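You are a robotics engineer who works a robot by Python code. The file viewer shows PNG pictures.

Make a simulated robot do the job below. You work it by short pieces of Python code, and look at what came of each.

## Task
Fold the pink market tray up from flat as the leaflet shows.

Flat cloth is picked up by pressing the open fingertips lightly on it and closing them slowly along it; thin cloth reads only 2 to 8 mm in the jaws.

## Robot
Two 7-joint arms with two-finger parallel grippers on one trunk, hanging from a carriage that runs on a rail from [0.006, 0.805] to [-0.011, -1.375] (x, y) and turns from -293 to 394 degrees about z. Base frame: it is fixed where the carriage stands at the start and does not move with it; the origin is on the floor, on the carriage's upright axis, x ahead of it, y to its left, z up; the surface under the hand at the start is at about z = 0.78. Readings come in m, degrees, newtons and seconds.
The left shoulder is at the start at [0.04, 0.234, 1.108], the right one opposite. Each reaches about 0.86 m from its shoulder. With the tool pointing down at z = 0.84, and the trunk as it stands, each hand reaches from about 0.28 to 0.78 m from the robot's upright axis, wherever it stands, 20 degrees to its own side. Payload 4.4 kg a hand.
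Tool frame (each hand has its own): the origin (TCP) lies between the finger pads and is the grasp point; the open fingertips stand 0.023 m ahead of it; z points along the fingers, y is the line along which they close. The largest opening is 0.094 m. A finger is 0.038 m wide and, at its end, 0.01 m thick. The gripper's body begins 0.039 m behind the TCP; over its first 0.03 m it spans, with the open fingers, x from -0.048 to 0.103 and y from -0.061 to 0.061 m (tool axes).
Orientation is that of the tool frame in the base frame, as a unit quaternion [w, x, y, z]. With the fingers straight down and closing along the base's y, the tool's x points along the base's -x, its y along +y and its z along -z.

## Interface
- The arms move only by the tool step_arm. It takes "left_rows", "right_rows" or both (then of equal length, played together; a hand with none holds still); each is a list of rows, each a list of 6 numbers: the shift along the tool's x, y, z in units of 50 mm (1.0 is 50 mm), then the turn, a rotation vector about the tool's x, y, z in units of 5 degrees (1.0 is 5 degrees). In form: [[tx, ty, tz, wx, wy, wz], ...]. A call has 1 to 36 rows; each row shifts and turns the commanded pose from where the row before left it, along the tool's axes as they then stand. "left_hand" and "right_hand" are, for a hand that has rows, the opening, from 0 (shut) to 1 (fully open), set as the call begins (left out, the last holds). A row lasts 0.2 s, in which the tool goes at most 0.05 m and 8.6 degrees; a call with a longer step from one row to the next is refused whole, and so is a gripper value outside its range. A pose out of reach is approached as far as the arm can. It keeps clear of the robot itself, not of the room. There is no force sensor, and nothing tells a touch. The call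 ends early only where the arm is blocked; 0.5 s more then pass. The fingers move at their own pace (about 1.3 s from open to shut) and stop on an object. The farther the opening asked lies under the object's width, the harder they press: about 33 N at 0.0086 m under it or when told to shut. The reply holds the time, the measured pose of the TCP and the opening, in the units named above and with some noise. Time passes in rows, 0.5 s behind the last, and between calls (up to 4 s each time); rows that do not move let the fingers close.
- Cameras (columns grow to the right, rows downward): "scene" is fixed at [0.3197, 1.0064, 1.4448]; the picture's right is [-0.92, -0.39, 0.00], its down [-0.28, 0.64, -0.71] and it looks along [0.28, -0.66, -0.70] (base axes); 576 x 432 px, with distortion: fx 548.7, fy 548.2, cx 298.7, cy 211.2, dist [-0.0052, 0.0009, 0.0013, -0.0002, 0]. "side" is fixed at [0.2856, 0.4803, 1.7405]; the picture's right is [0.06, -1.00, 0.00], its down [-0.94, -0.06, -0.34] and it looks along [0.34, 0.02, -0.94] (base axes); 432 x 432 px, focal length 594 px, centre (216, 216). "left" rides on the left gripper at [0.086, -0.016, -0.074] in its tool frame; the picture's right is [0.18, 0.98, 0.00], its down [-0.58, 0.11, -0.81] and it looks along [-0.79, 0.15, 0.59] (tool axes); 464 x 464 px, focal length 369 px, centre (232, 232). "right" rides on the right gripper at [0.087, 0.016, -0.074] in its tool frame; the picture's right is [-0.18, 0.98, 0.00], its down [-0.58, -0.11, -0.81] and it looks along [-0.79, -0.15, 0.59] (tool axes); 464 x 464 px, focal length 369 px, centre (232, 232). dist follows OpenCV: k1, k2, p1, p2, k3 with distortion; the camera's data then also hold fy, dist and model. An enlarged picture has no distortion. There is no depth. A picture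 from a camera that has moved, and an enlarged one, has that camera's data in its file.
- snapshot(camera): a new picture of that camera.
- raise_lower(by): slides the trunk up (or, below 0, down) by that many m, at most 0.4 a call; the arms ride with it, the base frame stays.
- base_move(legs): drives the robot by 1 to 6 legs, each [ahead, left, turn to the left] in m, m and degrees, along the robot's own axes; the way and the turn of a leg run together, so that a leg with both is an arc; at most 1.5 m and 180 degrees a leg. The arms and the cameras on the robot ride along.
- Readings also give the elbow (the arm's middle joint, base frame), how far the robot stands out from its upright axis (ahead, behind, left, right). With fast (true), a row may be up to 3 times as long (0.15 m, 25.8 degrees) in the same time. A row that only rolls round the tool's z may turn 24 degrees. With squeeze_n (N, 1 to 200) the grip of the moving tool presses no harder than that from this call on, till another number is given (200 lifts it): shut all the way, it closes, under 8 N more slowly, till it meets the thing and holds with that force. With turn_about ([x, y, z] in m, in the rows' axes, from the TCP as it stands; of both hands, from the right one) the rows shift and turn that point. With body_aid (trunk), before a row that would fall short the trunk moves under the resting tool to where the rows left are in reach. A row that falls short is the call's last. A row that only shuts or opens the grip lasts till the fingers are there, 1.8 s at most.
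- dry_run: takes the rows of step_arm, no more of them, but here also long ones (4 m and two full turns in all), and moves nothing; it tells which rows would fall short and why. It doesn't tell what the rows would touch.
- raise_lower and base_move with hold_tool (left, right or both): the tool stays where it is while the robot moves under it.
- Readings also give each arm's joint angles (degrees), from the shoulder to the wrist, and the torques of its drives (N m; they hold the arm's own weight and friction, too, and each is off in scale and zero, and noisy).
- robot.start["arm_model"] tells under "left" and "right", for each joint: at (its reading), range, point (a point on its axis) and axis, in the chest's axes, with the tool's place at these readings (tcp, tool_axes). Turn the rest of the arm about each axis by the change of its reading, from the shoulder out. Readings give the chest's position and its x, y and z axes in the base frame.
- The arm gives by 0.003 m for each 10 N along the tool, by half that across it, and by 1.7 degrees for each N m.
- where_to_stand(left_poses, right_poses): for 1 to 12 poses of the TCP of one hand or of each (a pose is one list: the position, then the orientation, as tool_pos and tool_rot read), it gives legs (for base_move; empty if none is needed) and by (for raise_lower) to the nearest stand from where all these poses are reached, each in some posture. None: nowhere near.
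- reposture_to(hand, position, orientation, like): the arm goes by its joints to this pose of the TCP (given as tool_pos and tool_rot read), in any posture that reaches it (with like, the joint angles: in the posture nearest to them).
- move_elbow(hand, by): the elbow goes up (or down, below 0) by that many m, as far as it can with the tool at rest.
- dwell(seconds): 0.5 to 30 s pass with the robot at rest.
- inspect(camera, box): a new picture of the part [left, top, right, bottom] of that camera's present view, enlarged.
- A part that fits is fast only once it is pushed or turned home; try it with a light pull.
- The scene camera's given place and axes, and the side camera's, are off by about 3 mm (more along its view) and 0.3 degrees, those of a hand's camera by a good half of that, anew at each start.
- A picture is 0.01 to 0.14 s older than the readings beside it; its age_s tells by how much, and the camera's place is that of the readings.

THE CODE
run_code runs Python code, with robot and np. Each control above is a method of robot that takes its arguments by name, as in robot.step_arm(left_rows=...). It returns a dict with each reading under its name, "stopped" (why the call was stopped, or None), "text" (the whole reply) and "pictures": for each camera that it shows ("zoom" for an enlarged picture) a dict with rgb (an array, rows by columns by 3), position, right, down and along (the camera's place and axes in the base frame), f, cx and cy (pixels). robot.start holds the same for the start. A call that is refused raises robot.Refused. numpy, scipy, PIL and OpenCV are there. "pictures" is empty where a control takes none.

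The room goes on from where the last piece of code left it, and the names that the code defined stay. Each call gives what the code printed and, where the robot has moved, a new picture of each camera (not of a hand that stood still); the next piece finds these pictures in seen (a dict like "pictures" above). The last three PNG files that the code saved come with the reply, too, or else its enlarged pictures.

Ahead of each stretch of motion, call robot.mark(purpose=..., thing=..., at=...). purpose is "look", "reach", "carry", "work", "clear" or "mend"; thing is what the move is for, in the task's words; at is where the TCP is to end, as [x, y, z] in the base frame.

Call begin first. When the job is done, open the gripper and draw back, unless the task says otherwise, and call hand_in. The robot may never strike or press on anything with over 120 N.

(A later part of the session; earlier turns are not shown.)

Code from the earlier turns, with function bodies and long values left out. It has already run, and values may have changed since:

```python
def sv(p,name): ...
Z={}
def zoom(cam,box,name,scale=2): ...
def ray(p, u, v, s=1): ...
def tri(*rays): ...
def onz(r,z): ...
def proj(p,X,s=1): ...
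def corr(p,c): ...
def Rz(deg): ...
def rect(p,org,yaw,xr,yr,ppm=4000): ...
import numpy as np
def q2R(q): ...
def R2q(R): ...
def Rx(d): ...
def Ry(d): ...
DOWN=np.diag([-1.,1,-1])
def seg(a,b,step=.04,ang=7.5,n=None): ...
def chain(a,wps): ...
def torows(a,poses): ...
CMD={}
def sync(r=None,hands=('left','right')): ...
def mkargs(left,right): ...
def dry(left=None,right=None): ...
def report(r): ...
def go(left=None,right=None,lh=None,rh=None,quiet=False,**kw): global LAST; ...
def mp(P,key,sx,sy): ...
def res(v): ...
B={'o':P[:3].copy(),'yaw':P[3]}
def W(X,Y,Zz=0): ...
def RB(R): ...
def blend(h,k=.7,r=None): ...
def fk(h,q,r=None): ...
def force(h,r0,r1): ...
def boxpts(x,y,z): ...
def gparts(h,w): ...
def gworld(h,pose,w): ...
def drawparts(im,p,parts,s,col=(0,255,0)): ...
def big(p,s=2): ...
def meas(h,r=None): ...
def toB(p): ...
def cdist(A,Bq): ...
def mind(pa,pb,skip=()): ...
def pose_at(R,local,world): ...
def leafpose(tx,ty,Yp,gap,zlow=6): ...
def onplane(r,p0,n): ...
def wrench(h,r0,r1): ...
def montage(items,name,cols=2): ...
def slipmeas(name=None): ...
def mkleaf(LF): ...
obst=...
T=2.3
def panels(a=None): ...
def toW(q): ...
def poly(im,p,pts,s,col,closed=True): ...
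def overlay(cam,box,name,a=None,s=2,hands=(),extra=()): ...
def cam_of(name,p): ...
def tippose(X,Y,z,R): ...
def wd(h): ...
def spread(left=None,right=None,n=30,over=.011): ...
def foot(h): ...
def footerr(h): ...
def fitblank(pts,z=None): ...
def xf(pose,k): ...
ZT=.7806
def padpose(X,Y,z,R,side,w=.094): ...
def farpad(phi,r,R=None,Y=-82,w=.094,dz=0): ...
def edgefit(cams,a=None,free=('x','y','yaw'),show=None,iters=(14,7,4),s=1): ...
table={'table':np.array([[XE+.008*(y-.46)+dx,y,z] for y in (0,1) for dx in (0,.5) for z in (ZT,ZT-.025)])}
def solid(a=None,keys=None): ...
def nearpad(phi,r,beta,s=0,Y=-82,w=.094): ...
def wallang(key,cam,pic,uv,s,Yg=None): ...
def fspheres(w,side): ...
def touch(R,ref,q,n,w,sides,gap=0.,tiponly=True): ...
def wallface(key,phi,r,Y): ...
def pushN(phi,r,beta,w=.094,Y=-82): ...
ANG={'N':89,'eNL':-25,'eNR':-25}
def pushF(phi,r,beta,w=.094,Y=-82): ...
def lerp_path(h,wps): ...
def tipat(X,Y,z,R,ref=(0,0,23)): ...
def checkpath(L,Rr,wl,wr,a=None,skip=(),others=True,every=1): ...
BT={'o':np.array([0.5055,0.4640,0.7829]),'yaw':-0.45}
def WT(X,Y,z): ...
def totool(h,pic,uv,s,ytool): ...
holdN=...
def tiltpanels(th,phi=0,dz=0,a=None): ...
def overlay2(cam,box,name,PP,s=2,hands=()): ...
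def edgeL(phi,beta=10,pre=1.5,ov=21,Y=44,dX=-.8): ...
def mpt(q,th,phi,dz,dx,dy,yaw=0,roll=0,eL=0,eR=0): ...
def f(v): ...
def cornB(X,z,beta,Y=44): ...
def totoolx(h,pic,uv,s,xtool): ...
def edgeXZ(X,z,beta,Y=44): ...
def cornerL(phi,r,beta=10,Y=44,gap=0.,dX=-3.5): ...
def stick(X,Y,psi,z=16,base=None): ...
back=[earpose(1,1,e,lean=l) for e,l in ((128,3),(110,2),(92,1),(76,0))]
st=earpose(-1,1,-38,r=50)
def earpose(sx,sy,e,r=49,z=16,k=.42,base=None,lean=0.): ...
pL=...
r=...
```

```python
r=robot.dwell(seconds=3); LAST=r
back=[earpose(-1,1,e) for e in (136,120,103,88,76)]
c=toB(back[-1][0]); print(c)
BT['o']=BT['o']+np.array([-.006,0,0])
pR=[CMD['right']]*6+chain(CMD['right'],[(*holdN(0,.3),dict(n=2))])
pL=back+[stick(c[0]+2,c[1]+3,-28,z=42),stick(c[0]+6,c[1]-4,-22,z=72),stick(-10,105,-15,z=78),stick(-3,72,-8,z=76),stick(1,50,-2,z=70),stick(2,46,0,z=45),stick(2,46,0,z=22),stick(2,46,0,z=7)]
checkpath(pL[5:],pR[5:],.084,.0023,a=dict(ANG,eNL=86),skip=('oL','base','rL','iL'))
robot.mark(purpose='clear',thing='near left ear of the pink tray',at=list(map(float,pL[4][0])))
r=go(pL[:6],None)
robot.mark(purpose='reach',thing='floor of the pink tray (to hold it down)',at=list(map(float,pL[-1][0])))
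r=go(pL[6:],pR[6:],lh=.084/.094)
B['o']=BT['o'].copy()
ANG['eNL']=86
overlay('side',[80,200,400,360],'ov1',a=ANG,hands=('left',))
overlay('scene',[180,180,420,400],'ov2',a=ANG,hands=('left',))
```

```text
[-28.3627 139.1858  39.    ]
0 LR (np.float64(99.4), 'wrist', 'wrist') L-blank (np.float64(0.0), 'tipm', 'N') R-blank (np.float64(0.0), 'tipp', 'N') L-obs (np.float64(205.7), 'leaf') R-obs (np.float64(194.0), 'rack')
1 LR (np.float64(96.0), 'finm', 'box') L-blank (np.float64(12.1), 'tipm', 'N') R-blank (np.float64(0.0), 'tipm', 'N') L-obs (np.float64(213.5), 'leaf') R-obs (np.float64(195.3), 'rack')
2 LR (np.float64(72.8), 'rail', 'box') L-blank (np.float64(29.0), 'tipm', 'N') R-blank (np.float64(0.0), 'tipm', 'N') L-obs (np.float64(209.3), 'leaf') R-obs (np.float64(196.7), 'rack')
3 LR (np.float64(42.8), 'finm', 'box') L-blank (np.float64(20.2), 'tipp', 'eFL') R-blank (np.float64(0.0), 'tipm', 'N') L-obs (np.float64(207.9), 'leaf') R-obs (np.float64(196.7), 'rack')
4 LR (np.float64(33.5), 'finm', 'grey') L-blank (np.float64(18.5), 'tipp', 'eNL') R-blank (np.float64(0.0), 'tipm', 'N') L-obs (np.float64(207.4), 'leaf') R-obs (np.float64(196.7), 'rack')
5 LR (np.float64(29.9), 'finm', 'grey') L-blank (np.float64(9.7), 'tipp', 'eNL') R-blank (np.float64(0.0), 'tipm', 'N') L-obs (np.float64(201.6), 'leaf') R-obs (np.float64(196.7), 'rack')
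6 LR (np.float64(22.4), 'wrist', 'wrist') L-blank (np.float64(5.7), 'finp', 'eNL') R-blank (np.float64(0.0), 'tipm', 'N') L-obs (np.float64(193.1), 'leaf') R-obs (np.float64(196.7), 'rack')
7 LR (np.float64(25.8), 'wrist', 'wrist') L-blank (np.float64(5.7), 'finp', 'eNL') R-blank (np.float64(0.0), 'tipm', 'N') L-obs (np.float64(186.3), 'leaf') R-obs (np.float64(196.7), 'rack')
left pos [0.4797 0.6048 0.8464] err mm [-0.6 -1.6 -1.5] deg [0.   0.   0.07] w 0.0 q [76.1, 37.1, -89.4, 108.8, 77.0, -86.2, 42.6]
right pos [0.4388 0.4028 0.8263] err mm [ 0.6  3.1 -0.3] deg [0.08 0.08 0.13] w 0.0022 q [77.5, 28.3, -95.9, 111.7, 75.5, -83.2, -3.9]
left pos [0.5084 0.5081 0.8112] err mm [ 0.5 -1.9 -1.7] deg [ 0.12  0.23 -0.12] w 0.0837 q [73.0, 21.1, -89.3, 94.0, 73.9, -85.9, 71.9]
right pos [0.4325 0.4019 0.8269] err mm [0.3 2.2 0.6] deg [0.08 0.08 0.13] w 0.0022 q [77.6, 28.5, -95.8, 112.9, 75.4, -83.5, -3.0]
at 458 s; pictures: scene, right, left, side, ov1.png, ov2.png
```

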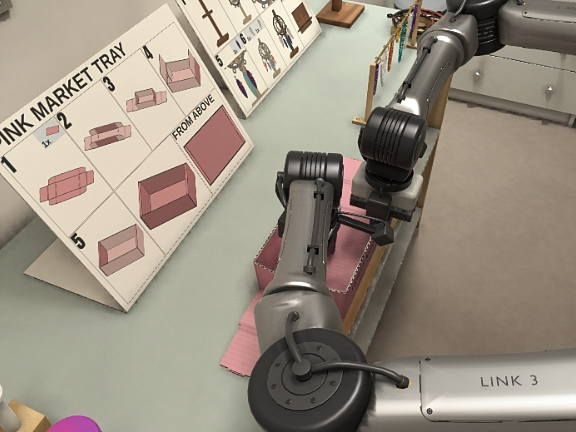

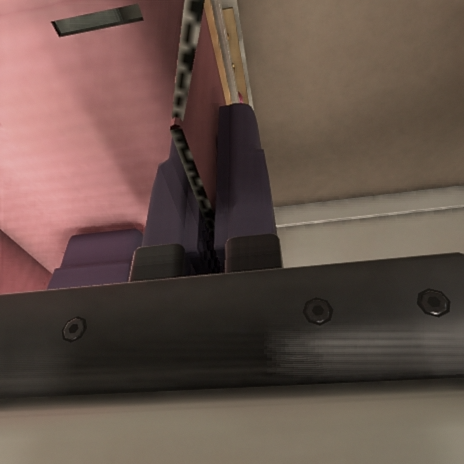

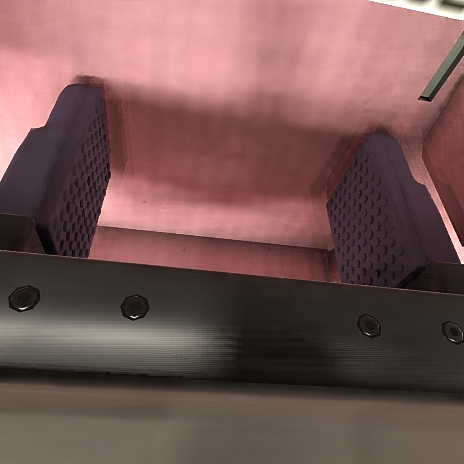

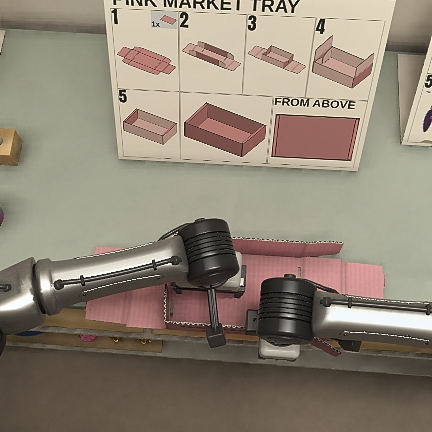

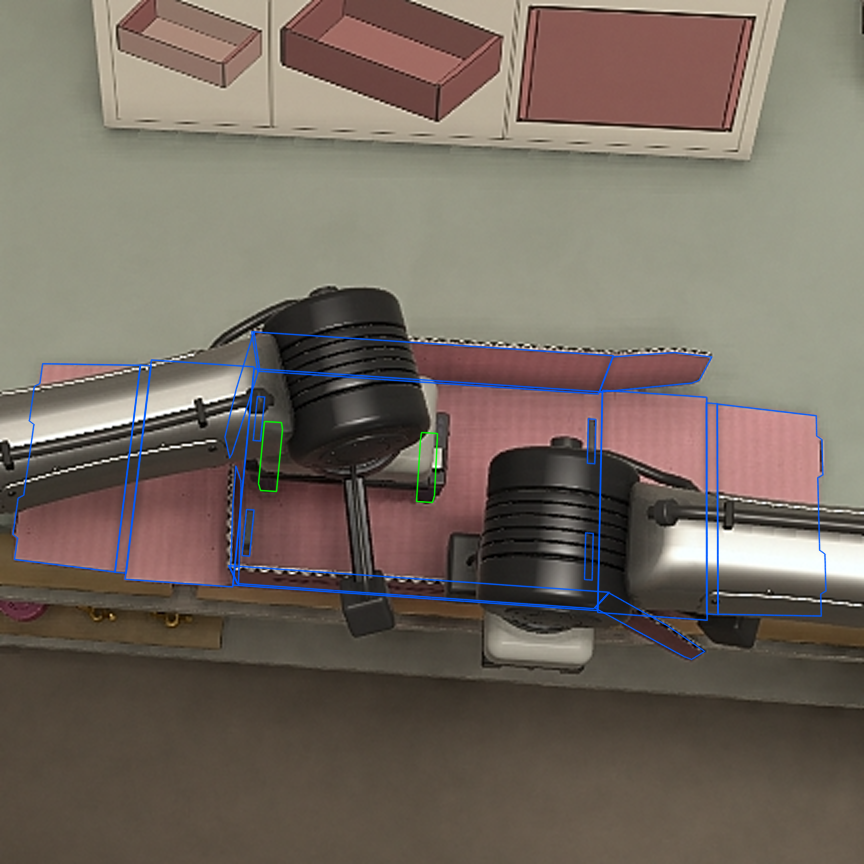

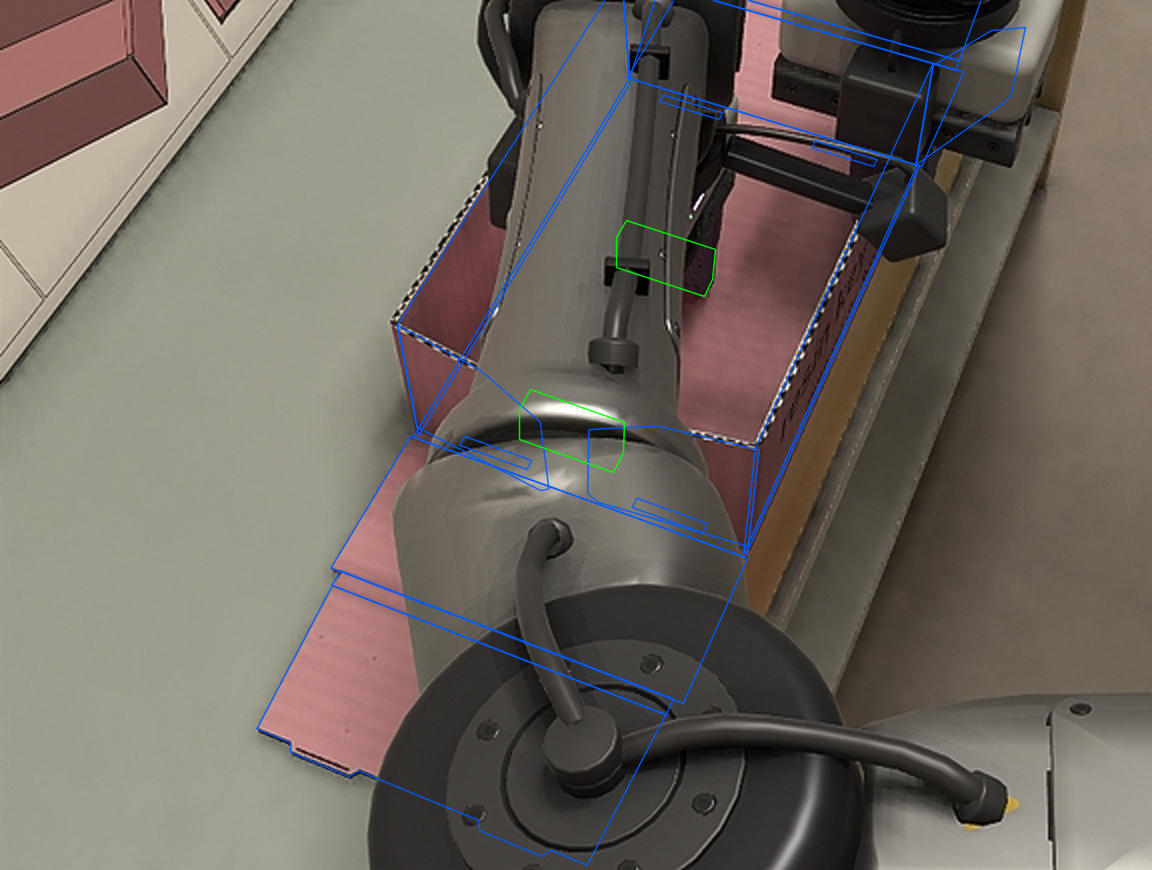

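```python
RY90=Rz(90)@DOWN
def earpose2(sx,sy,e,z=16,lean=0.,hx=13.,hy=18.5):
    s=np.interp(e,[-30,0,45,70,90,110,150],[66,66,54,49,48,47,37])
    a=np.radians(e); d=np.array([-sx*np.sin(a),sy*np.cos(a)]); n=np.array([sx*np.cos(a),sy*np.sin(a)])
    t=np.linspace(-1,1,81); per=np.vstack([np.c_[t*hx,0*t+hy],np.c_[t*hx,0*t-hy],np.c_[0*t+hx,t*hy],np.c_[0*t-hx,t*hy]])
    m=(per@d+s<=61.6); off=T/2-(per@n)[m].min()
    c=np.array([sx*(66.8+lean),sy*105.4])+s*d+off*n
    return stick(c[0],c[1],0,z=z,base=RY90)
rLf=LAST; blend('left',.8); blend('right',.6)
c=toB(CMD['left'][0]); print(c)
pL=[(W(c[0],c[1],23+1),CMD['left'][1]),(W(c[0]-1.2,c[1],23-4.5),CMD['left'][1]),(W(c[0]-2.4,c[1],23-9),CMD['left'][1])]
robot.mark(purpose='work',thing='floor of the pink tray: hold it down',at=list(map(float,W(c[0],c[1],23))))
r=go(pL,None); print('left wrench',wrench('left',rLf,LAST))
st=lambda X,Y,z: stick(X,Y,0,z=z,base=RY90)
robot.mark(purpose='clear',thing='near long wall of the pink tray',at=list(map(float,st(-70,-76,72)[0])))
cR=toB(CMD['right'][0])
r=go(None,[CMD['right'],CMD['right'],CMD['right'],st(cR[0],cR[1]-2,44),st(-69,-74,70)],rh=0.22)
pR=[st(-88,-98,76),st(-110,-128,70),st(-118,-150,46),st(-116,-158,20)]
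pR+=[earpose2(-1,-1,e) for e in (-25,-11,4,19,34,49,64,79,94,108,121,133,143,150)]
print([np.round(toB(p[0])[:2]) for p in pR])
checkpath(None,pR[:5],.084,0,skip=('base',))
checkpath(None,pR[5:],.084,0,skip=('eNR','oR','base','rR','iR'),every=2)
r=dry(None,pR)
if 'every row' in r['text']:
    robot.mark(purpose='reach',thing='near right ear of the pink tray',at=list(map(float,pR[4][0])))
    r=go(None,pR[:4],rh=0.0,quiet=True)
    robot.mark(purpose='work',thing='near right ear of the pink tray: fold in',at=list(map(float,pR[-1][0])))
    r=go(None,pR[4:])
    overlay('side',[200,200,400,360],'ov1',a=dict(ANG,eNR=150,N=88),hands=('right',))
    overlay('right',[0,0,464,464],'s4',a=dict(ANG,eNR=150,N=88),s=2,hands=('right',))
```

```text
[ 8.4427 44.5443 28.64  ]
left pos [0.5088 0.508  0.8061] err mm [ 2.9 -0.5  9.2] deg [-0.09 -0.41 -0.02] w 0.0837 q [72.5, 21.2, -89.4, 94.2, 73.1, -85.4, 72.1]
right pos [0.4338 0.4021 0.8259] err mm [ 1.4  1.1 -0.8] deg [0.03 0.19 0.05] w 0.0022 q [77.4, 28.6, -95.9, 112.9, 75.5, -83.4, -3.2]
left wrench (array([-0.05,  3.44, 15.64, -0.19, -0.23, -0.09]), array([ 0.23,  0.05, -0.15,  0.04,  0.  ,  0.01,  0.  ]))
left pos [0.5088 0.508  0.8061] err mm [ 2.9 -0.5  9.2] deg [-0.09 -0.41 -0.02] w 0.0837 q [72.5, 21.2, -89.4, 94.2, 73.1, -85.4, 72.2]
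right pos [0.4297 0.3923 0.8749] err mm [-0.2  1.8 -1. ] deg [0.16 0.32 0.13] w 0.0202 q [81.4, 30.8, -92.5, 116.9, 80.6, -87.1, -2.4]
[array([-88., -98.]), array([-110., -128.]), array([-118., -150.]), array([-116., -158.]), array([-107., -160.]), array([ -93., -168.]), array([ -78., -171.]), array([ -65., -169.]), array([ -53., -165.]), array([ -42., -158.]), array([ -32., -149.]), array([ -23., -136.]), array([ -18., -123.]), array([ -15., -112.]), array([ -17., -103.]), array([-21., -94.]), array([-25., -88.]), array([-30., -84.])]
0 LR (np.float64(63.0), 'wrist', 'box') L-blank (np.float64(8.1), 'finp', 'eNL') R-blank (np.float64(17.6), 'tipm', 'N') L-obs (np.float64(182.9), 'leaf') R-obs (np.float64(184.8), 'rack')
1 LR (np.float64(96.9), 'cam', 'box') L-blank (np.float64(8.1), 'finp', 'eNL') R-blank (np.float64(21.1), 'tipm', 'eNR') L-obs (np.float64(182.9), 'leaf') R-obs (np.float64(178.1), 'rack')
2 LR (np.float64(114.8), 'cam', 'box') L-blank (np.float64(8.1), 'finp', 'eNL') R-blank (np.float64(14.3), 'tipm', 'eNR') L-obs (np.float64(182.9), 'leaf') R-obs (np.float64(169.2), 'rack')
3 LR (np.float64(120.9), 'cam', 'box') L-blank (np.float64(8.1), 'finp', 'eNL') R-blank (np.float64(8.1), 'finm', 'eNR') L-obs (np.float64(182.9), 'leaf') R-obs (np.float64(163.2), 'rack')
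4 LR (np.float64(122.5), 'cam', 'box') L-blank (np.float64(8.1), 'finp', 'eNL') R-blank (np.float64(0.0), 'finm', 'eNR') L-obs (np.float64(182.9), 'leaf') R-obs (np.float64(154.4), 'rack')
0 LR (np.float64(126.5), 'wrist', 'wrist') L-blank (np.float64(8.1), 'finp', 'eNL') R-blank (np.float64(33.0), 'box', 'N') L-obs (np.float64(182.9), 'leaf') R-obs (np.float64(138.2), 'rack')
2 LR (np.float64(117.7), 'wrist', 'wrist') L-blank (np.float64(8.1), 'finp', 'eNL') R-blank (np.float64(33.5), 'box', 'N') L-obs (np.float64(182.9), 'leaf') R-obs (np.float64(114.5), 'rack')
4 LR (np.float64(98.7), 'wrist', 'wrist') L-blank (np.float64(8.1), 'finp', 'eNL') R-blank (np.float64(30.0), 'box', 'N') L-obs (np.float64(182.9), 'leaf') R-obs (np.float64(105.2), 'rack')
6 LR (np.float64(71.6), 'wrist', 'wrist') L-blank (np.float64(8.1), 'finp', 'eNL') R-blank (np.float64(17.4), 'low', 'N') L-obs (np.float64(182.9), 'leaf') R-obs (np.float64(113.4), 'rack')
8 LR (np.float64(47.6), 'wrist', 'wrist') L-blank (np.float64(8.1), 'finp', 'eNL') R-blank (np.float64(17.4), 'low', 'N') L-obs (np.float64(182.9), 'leaf') R-obs (np.float64(132.2), 'rack')
10 LR (np.float64(34.1), 'wrist', 'wrist') L-blank (np.float64(8.1), 'finp', 'eNL') R-blank (np.float64(16.5), 'low', 'N') L-obs (np.float64(182.9), 'leaf') R-obs (np.float64(151.1), 'rack')
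12 LR (np.float64(28.5), 'wrist', 'wrist') L-blank (np.float64(8.1), 'finp', 'eNL') R-blank (np.float64(16.5), 'low', 'N') L-obs (np.float64(182.9), 'leaf') R-obs (np.float64(163.7), 'rack')
every row is in reach
left pos [0.5087 0.5079 0.8061] err mm [ 2.8 -0.6  9.2] deg [-0.09 -0.41 -0.02] w 0.0841 q [72.9, 21.2, -90.2, 94.2, 73.5, -84.8, 72.3]
right pos [0.4705 0.3814 0.8204] err mm [ 1.2  1.4 -1.5] deg [0.16 0.16 0.13] w 0.0 q [77.3, 30.4, -95.3, 107.3, 76.2, -82.1, -10.5]
at 466 s; pictures: scene, right, left, side, ov1.png, s4.png
```

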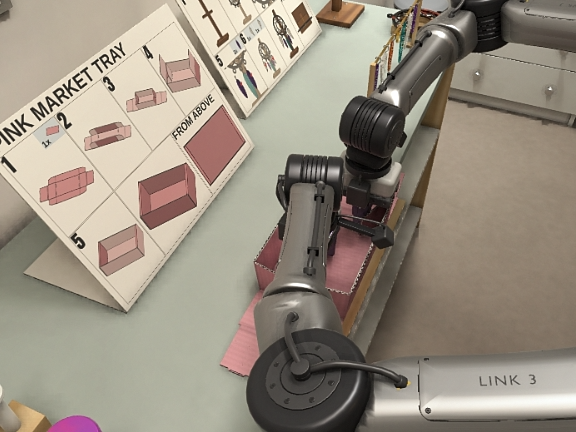

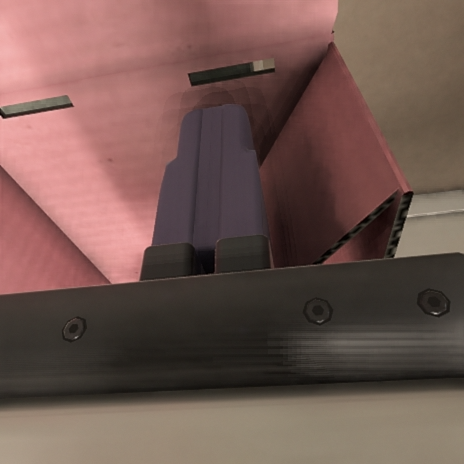

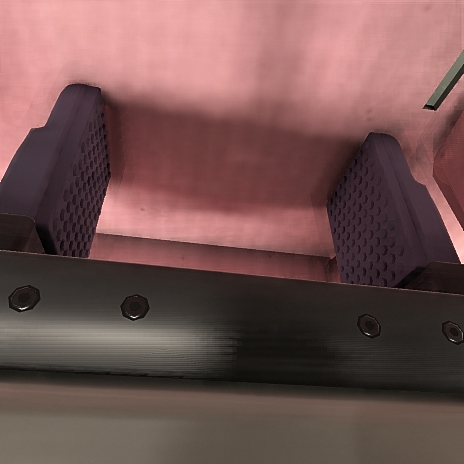

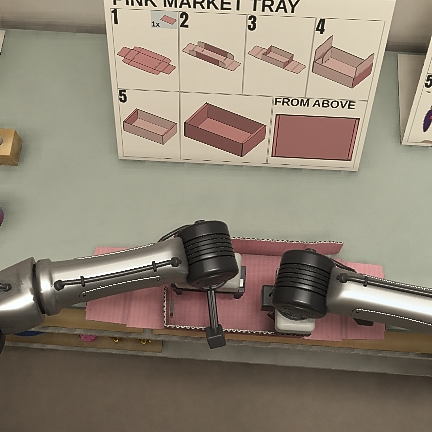

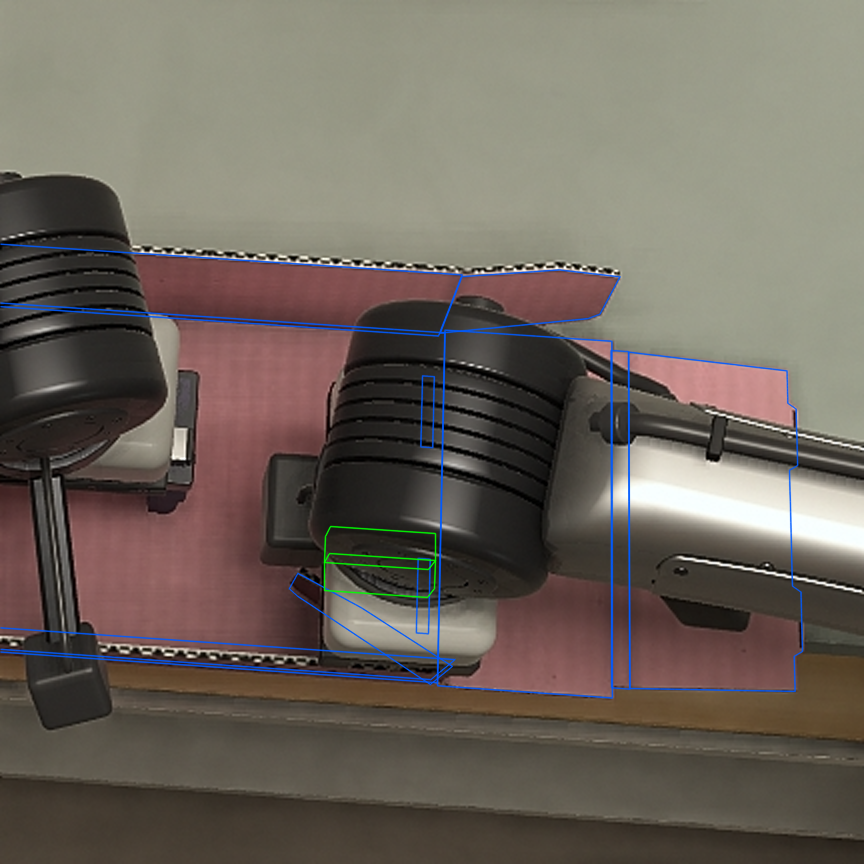

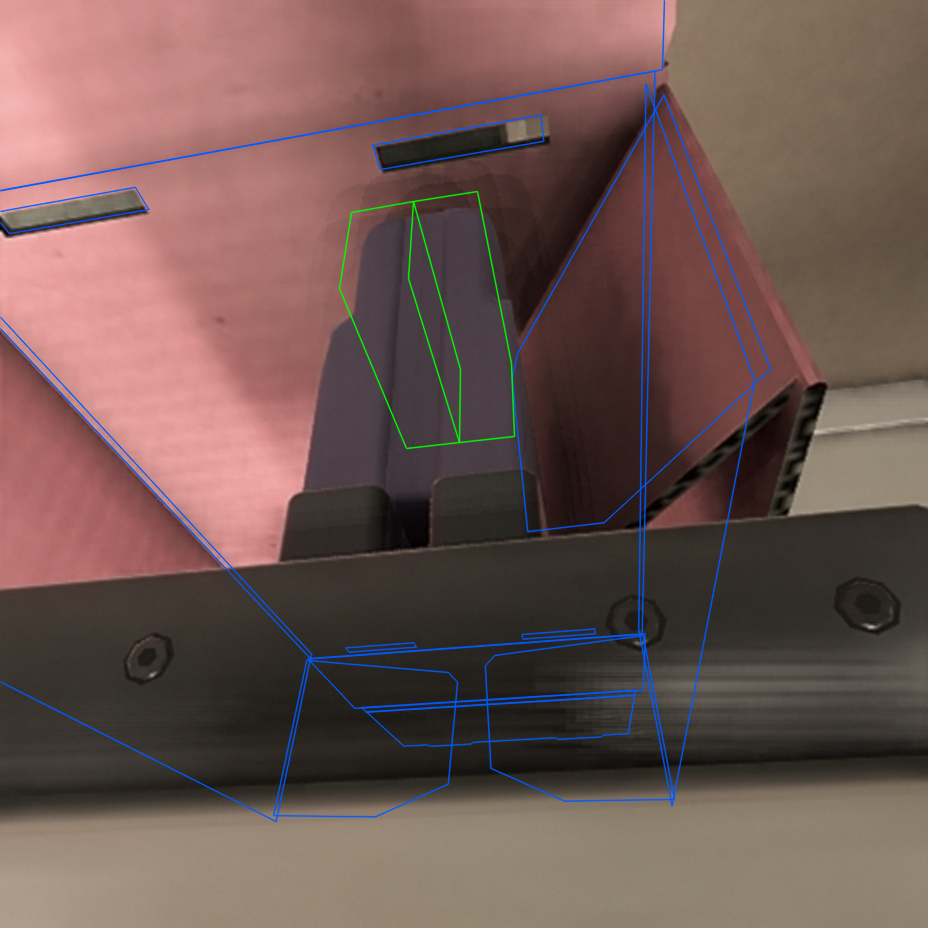

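```python
r=robot.dwell(seconds=3); LAST=r
pR=[earpose2(-1,-1,e) for e in (138,122,105,88,74)]+[st(-10,-163,16),st(22,-186,16),st(60,-197,16),st(93,-192,16),st(104,-174,16)]
sw=[earpose2(1,-1,e,lean=l) for e,l in ((-10,3),(4,2),(19,1),(34,1),(49,1),(64,1),(79,1),(94,2),(108,3),(121,4),(133,5),(143,6),(150,6))]
A=dict(ANG,eNR=80,N=87)
checkpath(None,pR[5:],.084,0,a=A,skip=('base','oR','rR','iR'))
checkpath(None,sw,.084,0,a=A,skip=('eFR','oR','base','rR','iR'),every=2)
r=dry(None,pR+sw)
if 'every row' in r['text']:
    robot.mark(purpose='reach',thing='far right ear of the pink tray',at=list(map(float,pR[-1][0])))
    r=go(None,pR,quiet=True)
    overlay('side',[200,200,400,360],'ov2',a=A,hands=('right',))
    robot.mark(purpose='work',thing='far right ear of the pink tray: fold in',at=list(map(float,sw[-1][0])))
    r=go(None,sw)
    overlay('side',[200,200,400,360],'ov1',a=dict(A,eFR=148,F=82),hands=('right',))
    overlay('right',[0,0,464,464],'s4',a=dict(A,eFR=148,F=82),s=2,hands=('right',))
```

```text
0 LR (np.float64(92.5), 'wrist', 'wrist') L-blank (np.float64(8.3), 'finp', 'eNL') R-blank (np.float64(26.8), 'finm', 'eNR') L-obs (np.float64(183.0), 'leaf') R-obs (np.float64(83.4), 'rack')
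1 LR (np.float64(114.3), 'wrist', 'wrist') L-blank (np.float64(8.3), 'finp', 'eNL') R-blank (np.float64(30.2), 'low', 'eFR') L-obs (np.float64(183.0), 'leaf') R-obs (np.float64(52.3), 'rack')
2 LR (np.float64(134.8), 'wrist', 'wrist') L-blank (np.float64(8.3), 'finp', 'eNL') R-blank (np.float64(12.9), 'finm', 'eFR') L-obs (np.float64(183.0), 'leaf') R-obs (np.float64(40.9), 'rack')
3 LR (np.float64(142.6), 'wrist', 'wrist') L-blank (np.float64(8.3), 'finp', 'eNL') R-blank (np.float64(6.7), 'finp', 'eFR') L-obs (np.float64(183.0), 'leaf') R-obs (np.float64(45.6), 'rack')
4 LR (np.float64(130.3), 'wrist', 'wrist') L-blank (np.float64(8.3), 'finp', 'eNL') R-blank (np.float64(7.5), 'finp', 'eFR') L-obs (np.float64(183.0), 'leaf') R-obs (np.float64(63.6), 'rack')
0 LR (np.float64(121.3), 'wrist', 'wrist') L-blank (np.float64(8.3), 'finp', 'eNL') R-blank (np.float64(33.2), 'box', 'F') L-obs (np.float64(183.0), 'leaf') R-obs (np.float64(69.5), 'rack')
2 LR (np.float64(111.8), 'wrist', 'wrist') L-blank (np.float64(8.3), 'finp', 'eNL') R-blank (np.float64(33.6), 'box', 'F') L-obs (np.float64(183.0), 'leaf') R-obs (np.float64(68.5), 'rack')
4 LR (np.float64(92.9), 'wrist', 'wrist') L-blank (np.float64(8.3), 'finp', 'eNL') R-blank (np.float64(31.0), 'box', 'F') L-obs (np.float64(183.0), 'leaf') R-obs (np.float64(79.9), 'rack')
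6 LR (np.float64(66.4), 'wrist', 'wrist') L-blank (np.float64(8.3), 'finp', 'eNL') R-blank (np.float64(17.6), 'low', 'F') L-obs (np.float64(183.0), 'leaf') R-obs (np.float64(102.1), 'rack')
8 LR (np.float64(43.1), 'wrist', 'wrist') L-blank (np.float64(8.3), 'finp', 'eNL') R-blank (np.float64(11.7), 'finp', 'eNR') L-obs (np.float64(183.0), 'leaf') R-obs (np.float64(125.9), 'rack')
10 LR (np.float64(30.0), 'wrist', 'wrist') L-blank (np.float64(8.3), 'finp', 'eNL') R-blank (np.float64(16.6), 'low', 'F') L-obs (np.float64(183.0), 'leaf') R-obs (np.float64(143.6), 'rack')
12 LR (np.float64(24.7), 'wrist', 'wrist') L-blank (np.float64(8.3), 'finp', 'eNL') R-blank (np.float64(16.6), 'low', 'F') L-obs (np.float64(183.0), 'leaf') R-obs (np.float64(153.9), 'rack')
every row is in reach
left pos [0.5086 0.5078 0.8061] err mm [ 2.7 -0.7  9.2] deg [-0.09 -0.41 -0.02] w 0.0841 q [73.2, 21.2, -90.0, 94.4, 73.7, -85.1, 72.5]
right pos [0.5344 0.3808 0.8195] err mm [ 0.   1.3 -2.4] deg [ 0.08  0.08 -0.04] w 0.0 q [78.9, 26.9, -94.7, 93.9, 79.5, -81.0, -20.6]
at 474 s; pictures: scene, right, side, ov2.png, ov1.png, s4.png
```

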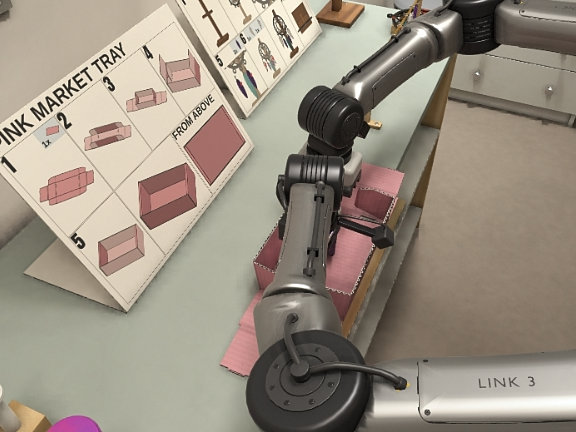

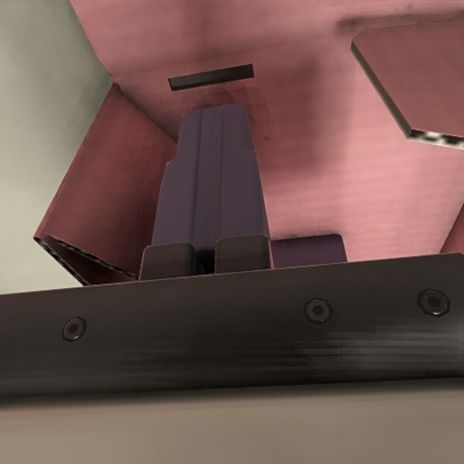

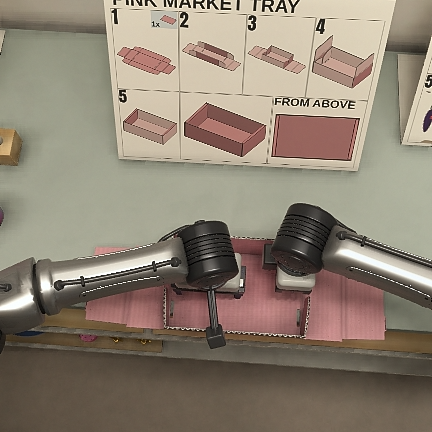

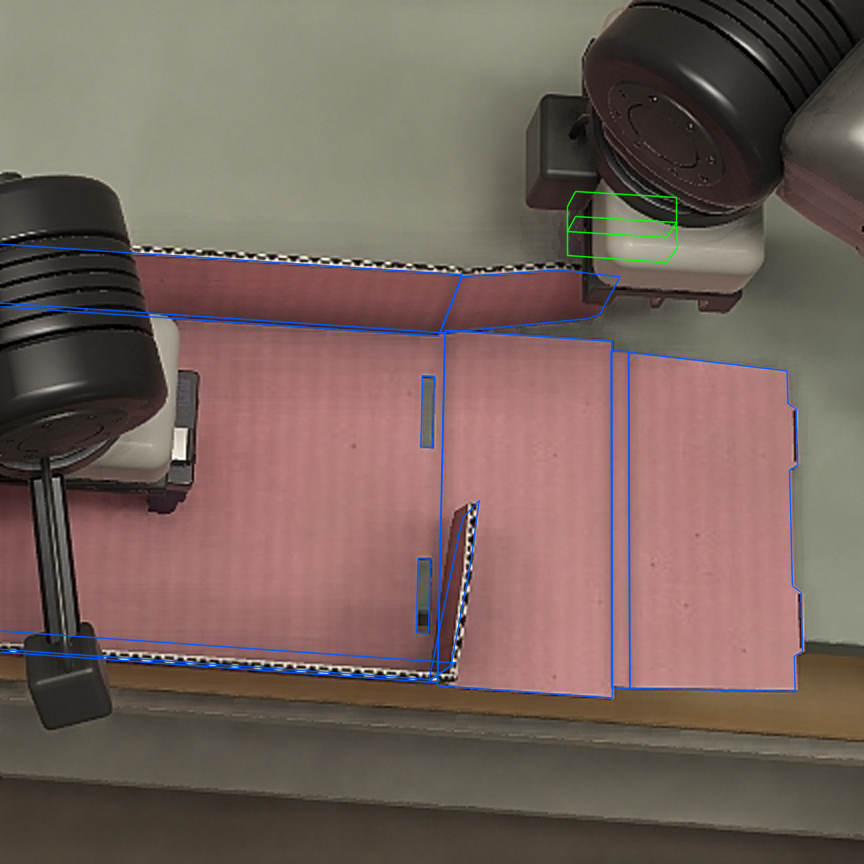

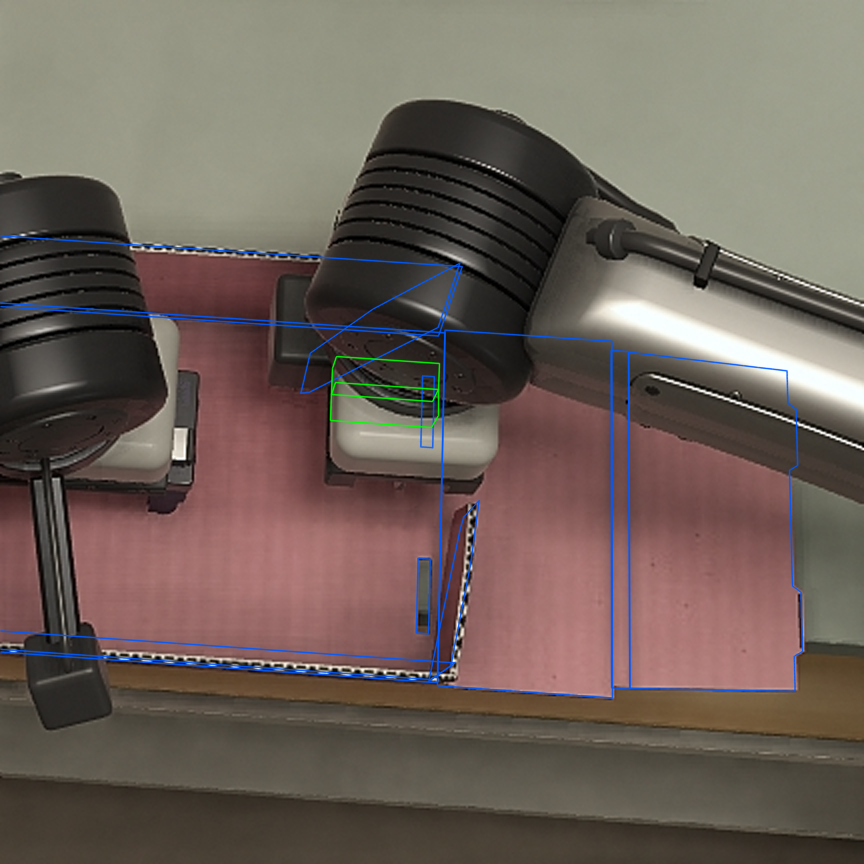

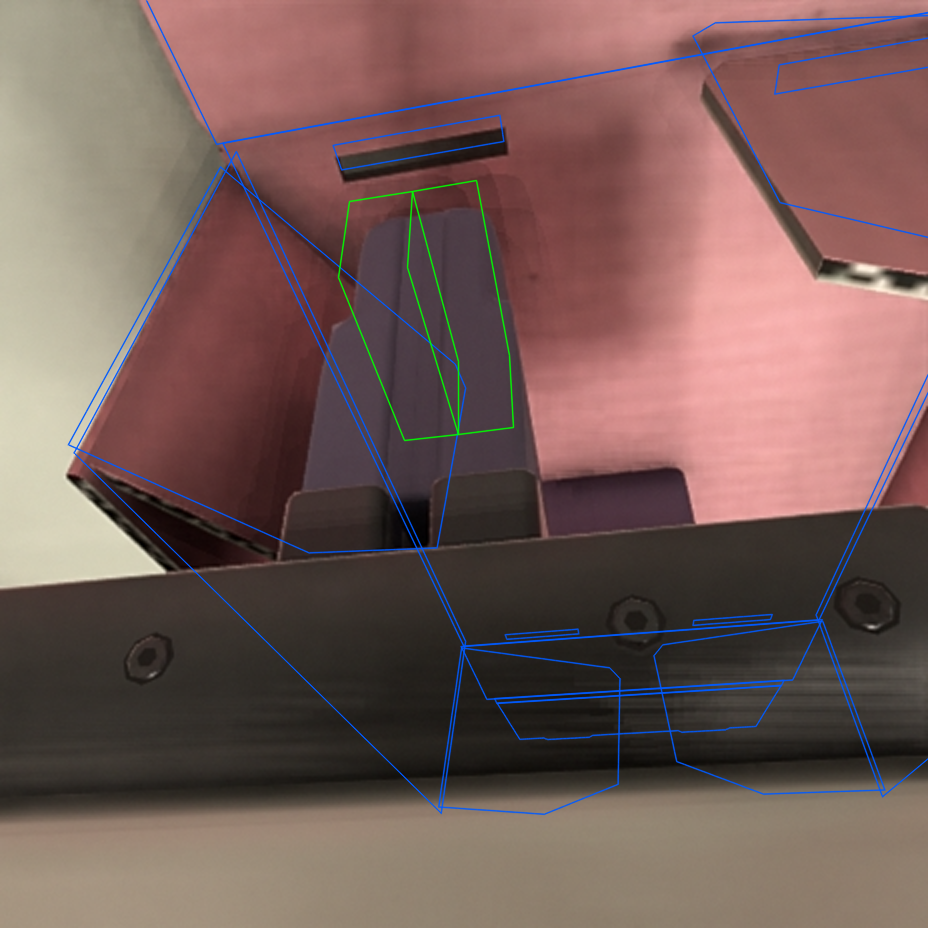

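```python
zoom('side',[360,305,420,365],'s1',2)
zoom('side',[60,280,120,340],'s2',2)
for k,v in table.items(): print(k,v.min(0),v.max(0))
```

```text
table [0.4548 0.     0.7556] [0.9628 1.     0.7806]
at 474 s; pictures: s1.png, s2.png
```

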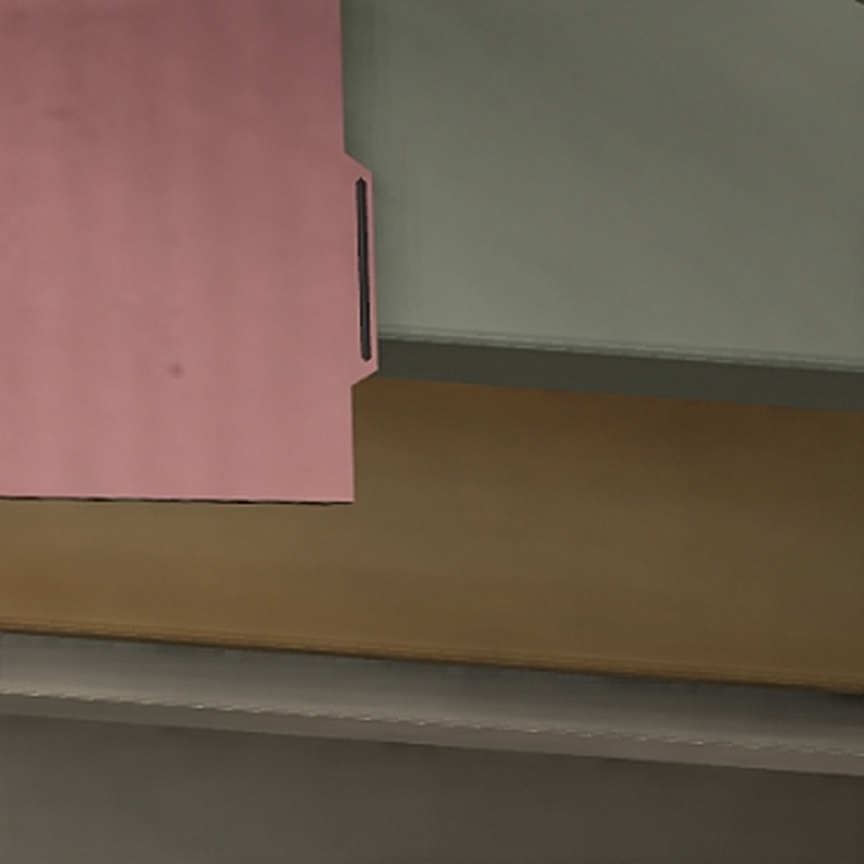

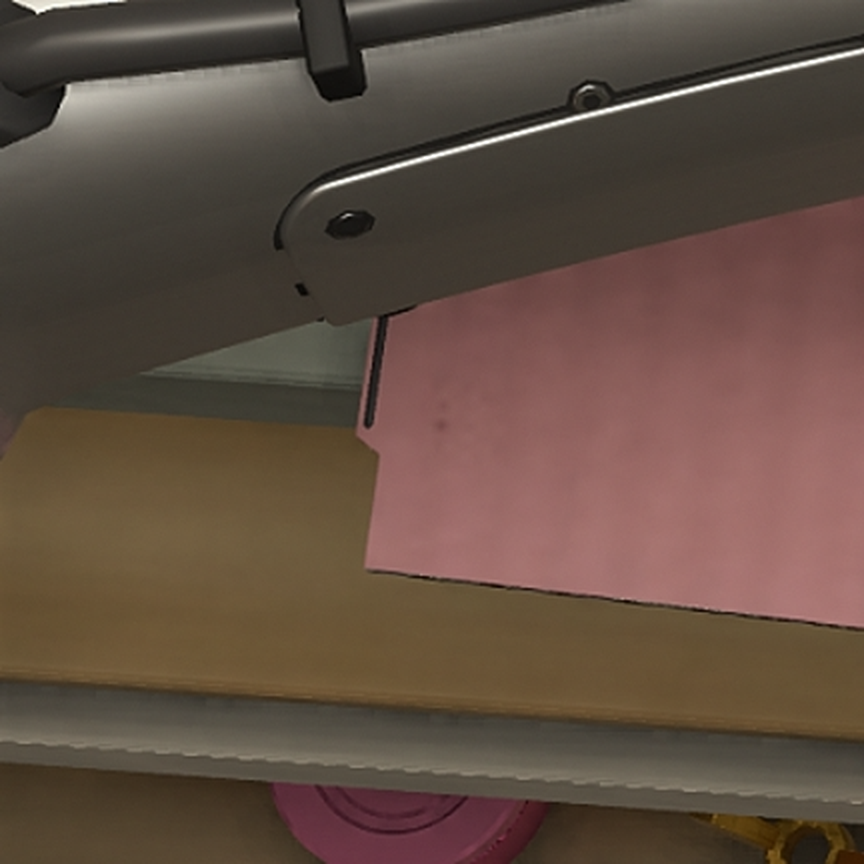

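```python
def onplane(pic,cam,uv,s,z):
    p=cam_of(cam,Z[pic]); u=(uv[0]+.5)/s-.5; v=(uv[1]+.5)/s-.5
    d=np.array(p['along'])+(u-p['cx'])/p['f']*np.array(p['right'])+(v-p['cy'])/p.get('fy',p['f'])*np.array(p['down'])
    o=np.array(p['position']); return np.round(toB(o+d*(z-o[2])/d[2]),1)
print('R corner',onplane('s1','side',(354,501),2,.7829),'edge',onplane('s1','side',(385,343),2,ZT-.001),onplane('s1','side',(860,371),2,ZT-.001))
print('L corner',onplane('s2','side',(366,569),2,.7829),'edge',onplane('s2','side',(355,392),2,ZT-.001))
def flapR(sy,tau,roll,yaw=0):
    """hand closing along Y, tilted forward by tau, wrist leaning outward by roll"""
    return RB(Rz(yaw)@Rx(-sy*roll)@Ry(-tau)@DOWN)
def ptpose(Xyz,R,ref): return (W(*Xyz)-R@np.array(ref,float)/1000,R)
WS=.048
def scoop(sy,psi,Xc=-45.,tau=55,rho=107.,dn=0.,w=WS,roll=0.):
    """inner finger's upper back edge on the flap's near edge; Xc: X of the tip's upper corner"""
    a=np.radians(psi); back=(Xc+62.2)/np.sin(np.radians(tau))
    u=107.7+rho*np.cos(a)+(T/2+dn)*np.sin(a); z=-T/2+rho*np.sin(a)-(T/2+dn)*np.cos(a)
    yb=10+3.5*np.clip((back-16)/4,0,1)*np.sin(a)
    return ptpose((-62.2,sy*u,z),flapR(sy,tau,roll),(-19,-sy*(w*500+yb),23-back))
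s0=scoop(-1,0,dn=5); pre=(s0[0]-s0[1][:,2]*.04,s0[1])
back=[earpose2(1,-1,e,lean=l) for e,l in ((138,5),(122,4),(105,3),(88,2),(74,2))]
print(toB(back[-1][0]),toB(pre[0]),toB(s0[0]))
mid1=ptpose((0,-185,24),RB(Rz(68)@Ry(-8)@DOWN),(0,0,23))
mid2=ptpose((-55,-232,30),RB(Rz(22)@Ry(-38)@DOWN),(0,0,23))
pR=back+chain(back[-1],[(*mid1,dict(n=3)),(*mid2,dict(n=7)),(*pre,dict(n=4)),(*s0,dict(n=3))])
A=dict(ANG,eNR=82,eFR=82,N=82,F=82); ANG.update(A)
for i,p in enumerate(pR):
    if i>4: g=gworld('right',p,WS if i>8 else .02); print(i,mind(g,solid(A)),mind(g,table),mind(g,obst))
r=dry(None,pR)
```

```text
R corner [ -60.7 -239.9    0. ] edge [ -42.5 -244.6   -3.3] [ -41.9 -297.2   -3.3]
L corner [-61.8 237.9   0. ] edge [-41.6 242.8  -3.3]
[  28.0969 -140.4955   39.    ] [-107.5045 -248.7       1.2279] [ -74.7384 -248.7     -21.7152]
5 (np.float64(17.6), 'tipp', 'oR') (np.float64(19.9), 'tipp', 'table') (np.float64(83.7), 'cam', 'rack')
6 (np.float64(19.4), 'tipp', 'iR') (np.float64(21.7), 'tipp', 'table') (np.float64(81.3), 'cam', 'rack')
7 (np.float64(21.4), 'tipm', 'iR') (np.float64(23.7), 'tipm', 'table') (np.float64(90.0), 'cam', 'rack')
8 (np.float64(20.0), 'tipp', 'iR') (np.float64(22.3), 'tipp', 'table') (np.float64(98.2), 'grey', 'rack')
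9 (np.float64(18.3), 'tipp', 'iR') (np.float64(21.5), 'tipp', 'table') (np.float64(91.2), 'grey', 'rack')
10 (np.float64(17.4), 'tipp', 'iR') (np.float64(22.7), 'tipm', 'table') (np.float64(91.6), 'grey', 'rack')
11 (np.float64(17.1), 'tipp', 'iR') (np.float64(22.2), 'tipm', 'table') (np.float64(96.4), 'low', 'rack')
12 (np.float64(17.8), 'tipp', 'iR') (np.float64(21.7), 'tipm', 'table') (np.float64(100.5), 'low', 'rack')
13 (np.float64(20.3), 'tipp', 'iR') (np.float64(21.7), 'tipm', 'table') (np.float64(100.3), 'low', 'rack')
14 (np.float64(24.2), 'tipp', 'iR') (np.float64(25.6), 'tipm', 'table') (np.float64(102.4), 'low', 'rack')
15 (np.float64(19.3), 'tipp', 'iR') (np.float64(24.5), 'tipm', 'table') (np.float64(105.1), 'tipm', 'rack')
16 (np.float64(16.0), 'tipp', 'iR') (np.float64(25.4), 'tipm', 'table') (np.float64(107.4), 'tipm', 'rack')
17 (np.float64(14.6), 'tipp', 'iR') (np.float64(28.5), 'tipm', 'table') (np.float64(111.9), 'tipm', 'rack')
18 (np.float64(16.1), 'tipp', 'iR') (np.float64(37.2), 'tipp', 'table') (np.float64(118.3), 'tipm', 'rack')
19 (np.float64(5.1), 'tipp', 'iR') (np.float64(25.8), 'tipp', 'table') (np.float64(109.7), 'tipm', 'rack')
20 (np.float64(4.2), 'tipp', 'iR') (np.float64(14.9), 'tipp', 'table') (np.float64(101.8), 'tipm', 'rack')
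21 (np.float64(4.0), 'finp', 'iR') (np.float64(4.0), 'tipm', 'table') (np.float64(95.2), 'tipm', 'rack')
every row is in reach
at 474 s; pictures: scene, side
```

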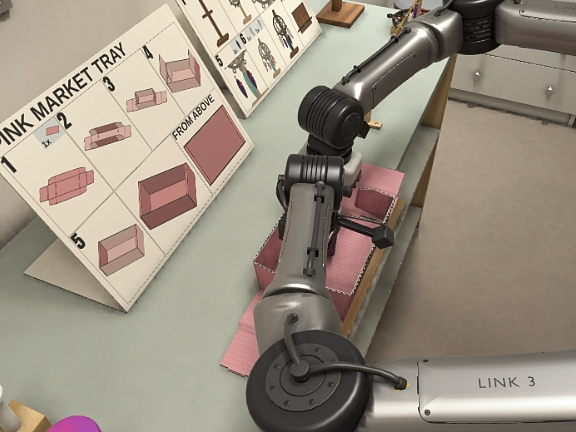

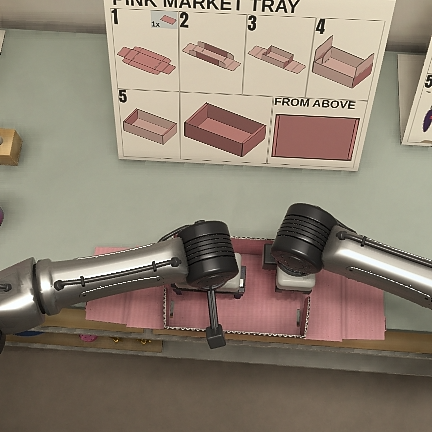

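```python
r=robot.dwell(seconds=3); LAST=r
s0=scoop(-1,0,Xc=-47,dn=5); pre=(s0[0]-s0[1][:,2]*.04,s0[1])
blend('right',.5)
robot.mark(purpose='clear',thing='far right ear of the pink tray',at=list(map(float,back[-1][0])))
pR=back+chain(back[-1],[(*mid1,dict(n=3))])
r=go(None,pR[:7],quiet=True)
pR=pR[7:]+chain(mid1,[(*mid2,dict(n=7)),(*pre,dict(n=4)),(*s0,dict(n=3))])
robot.mark(purpose='reach',thing='right end flap of the pink tray',at=list(map(float,s0[0])))
r=go(None,pR,rh=WS/.094)
rR3=LAST
overlay('side',[220,200,420,400],'ov1',a=ANG,hands=('right',))
overlay('scene',[280,120,480,270],'ov2',a=ANG,hands=('right',))
overlay('right',[0,0,464,464],'s4',a=ANG,s=2,hands=('right',))
```

```text
left pos [0.5086 0.5078 0.8061] err mm [ 2.7 -0.7  9.2] deg [-0.09 -0.41  0.09] w 0.0841 q [73.0, 21.2, -90.1, 94.3, 73.6, -85.0, 72.4]
right pos [0.4202 0.217  0.7634] err mm [-0.6  1.1  0.8] deg [ 0.06 -0.03 -0.16] w 0.0483 q [38.8, 60.5, -84.7, 131.3, -12.2, -71.8, 92.4]
at 482 s; pictures: scene, right, side, ov1.png, ov2.png, s4.png
```

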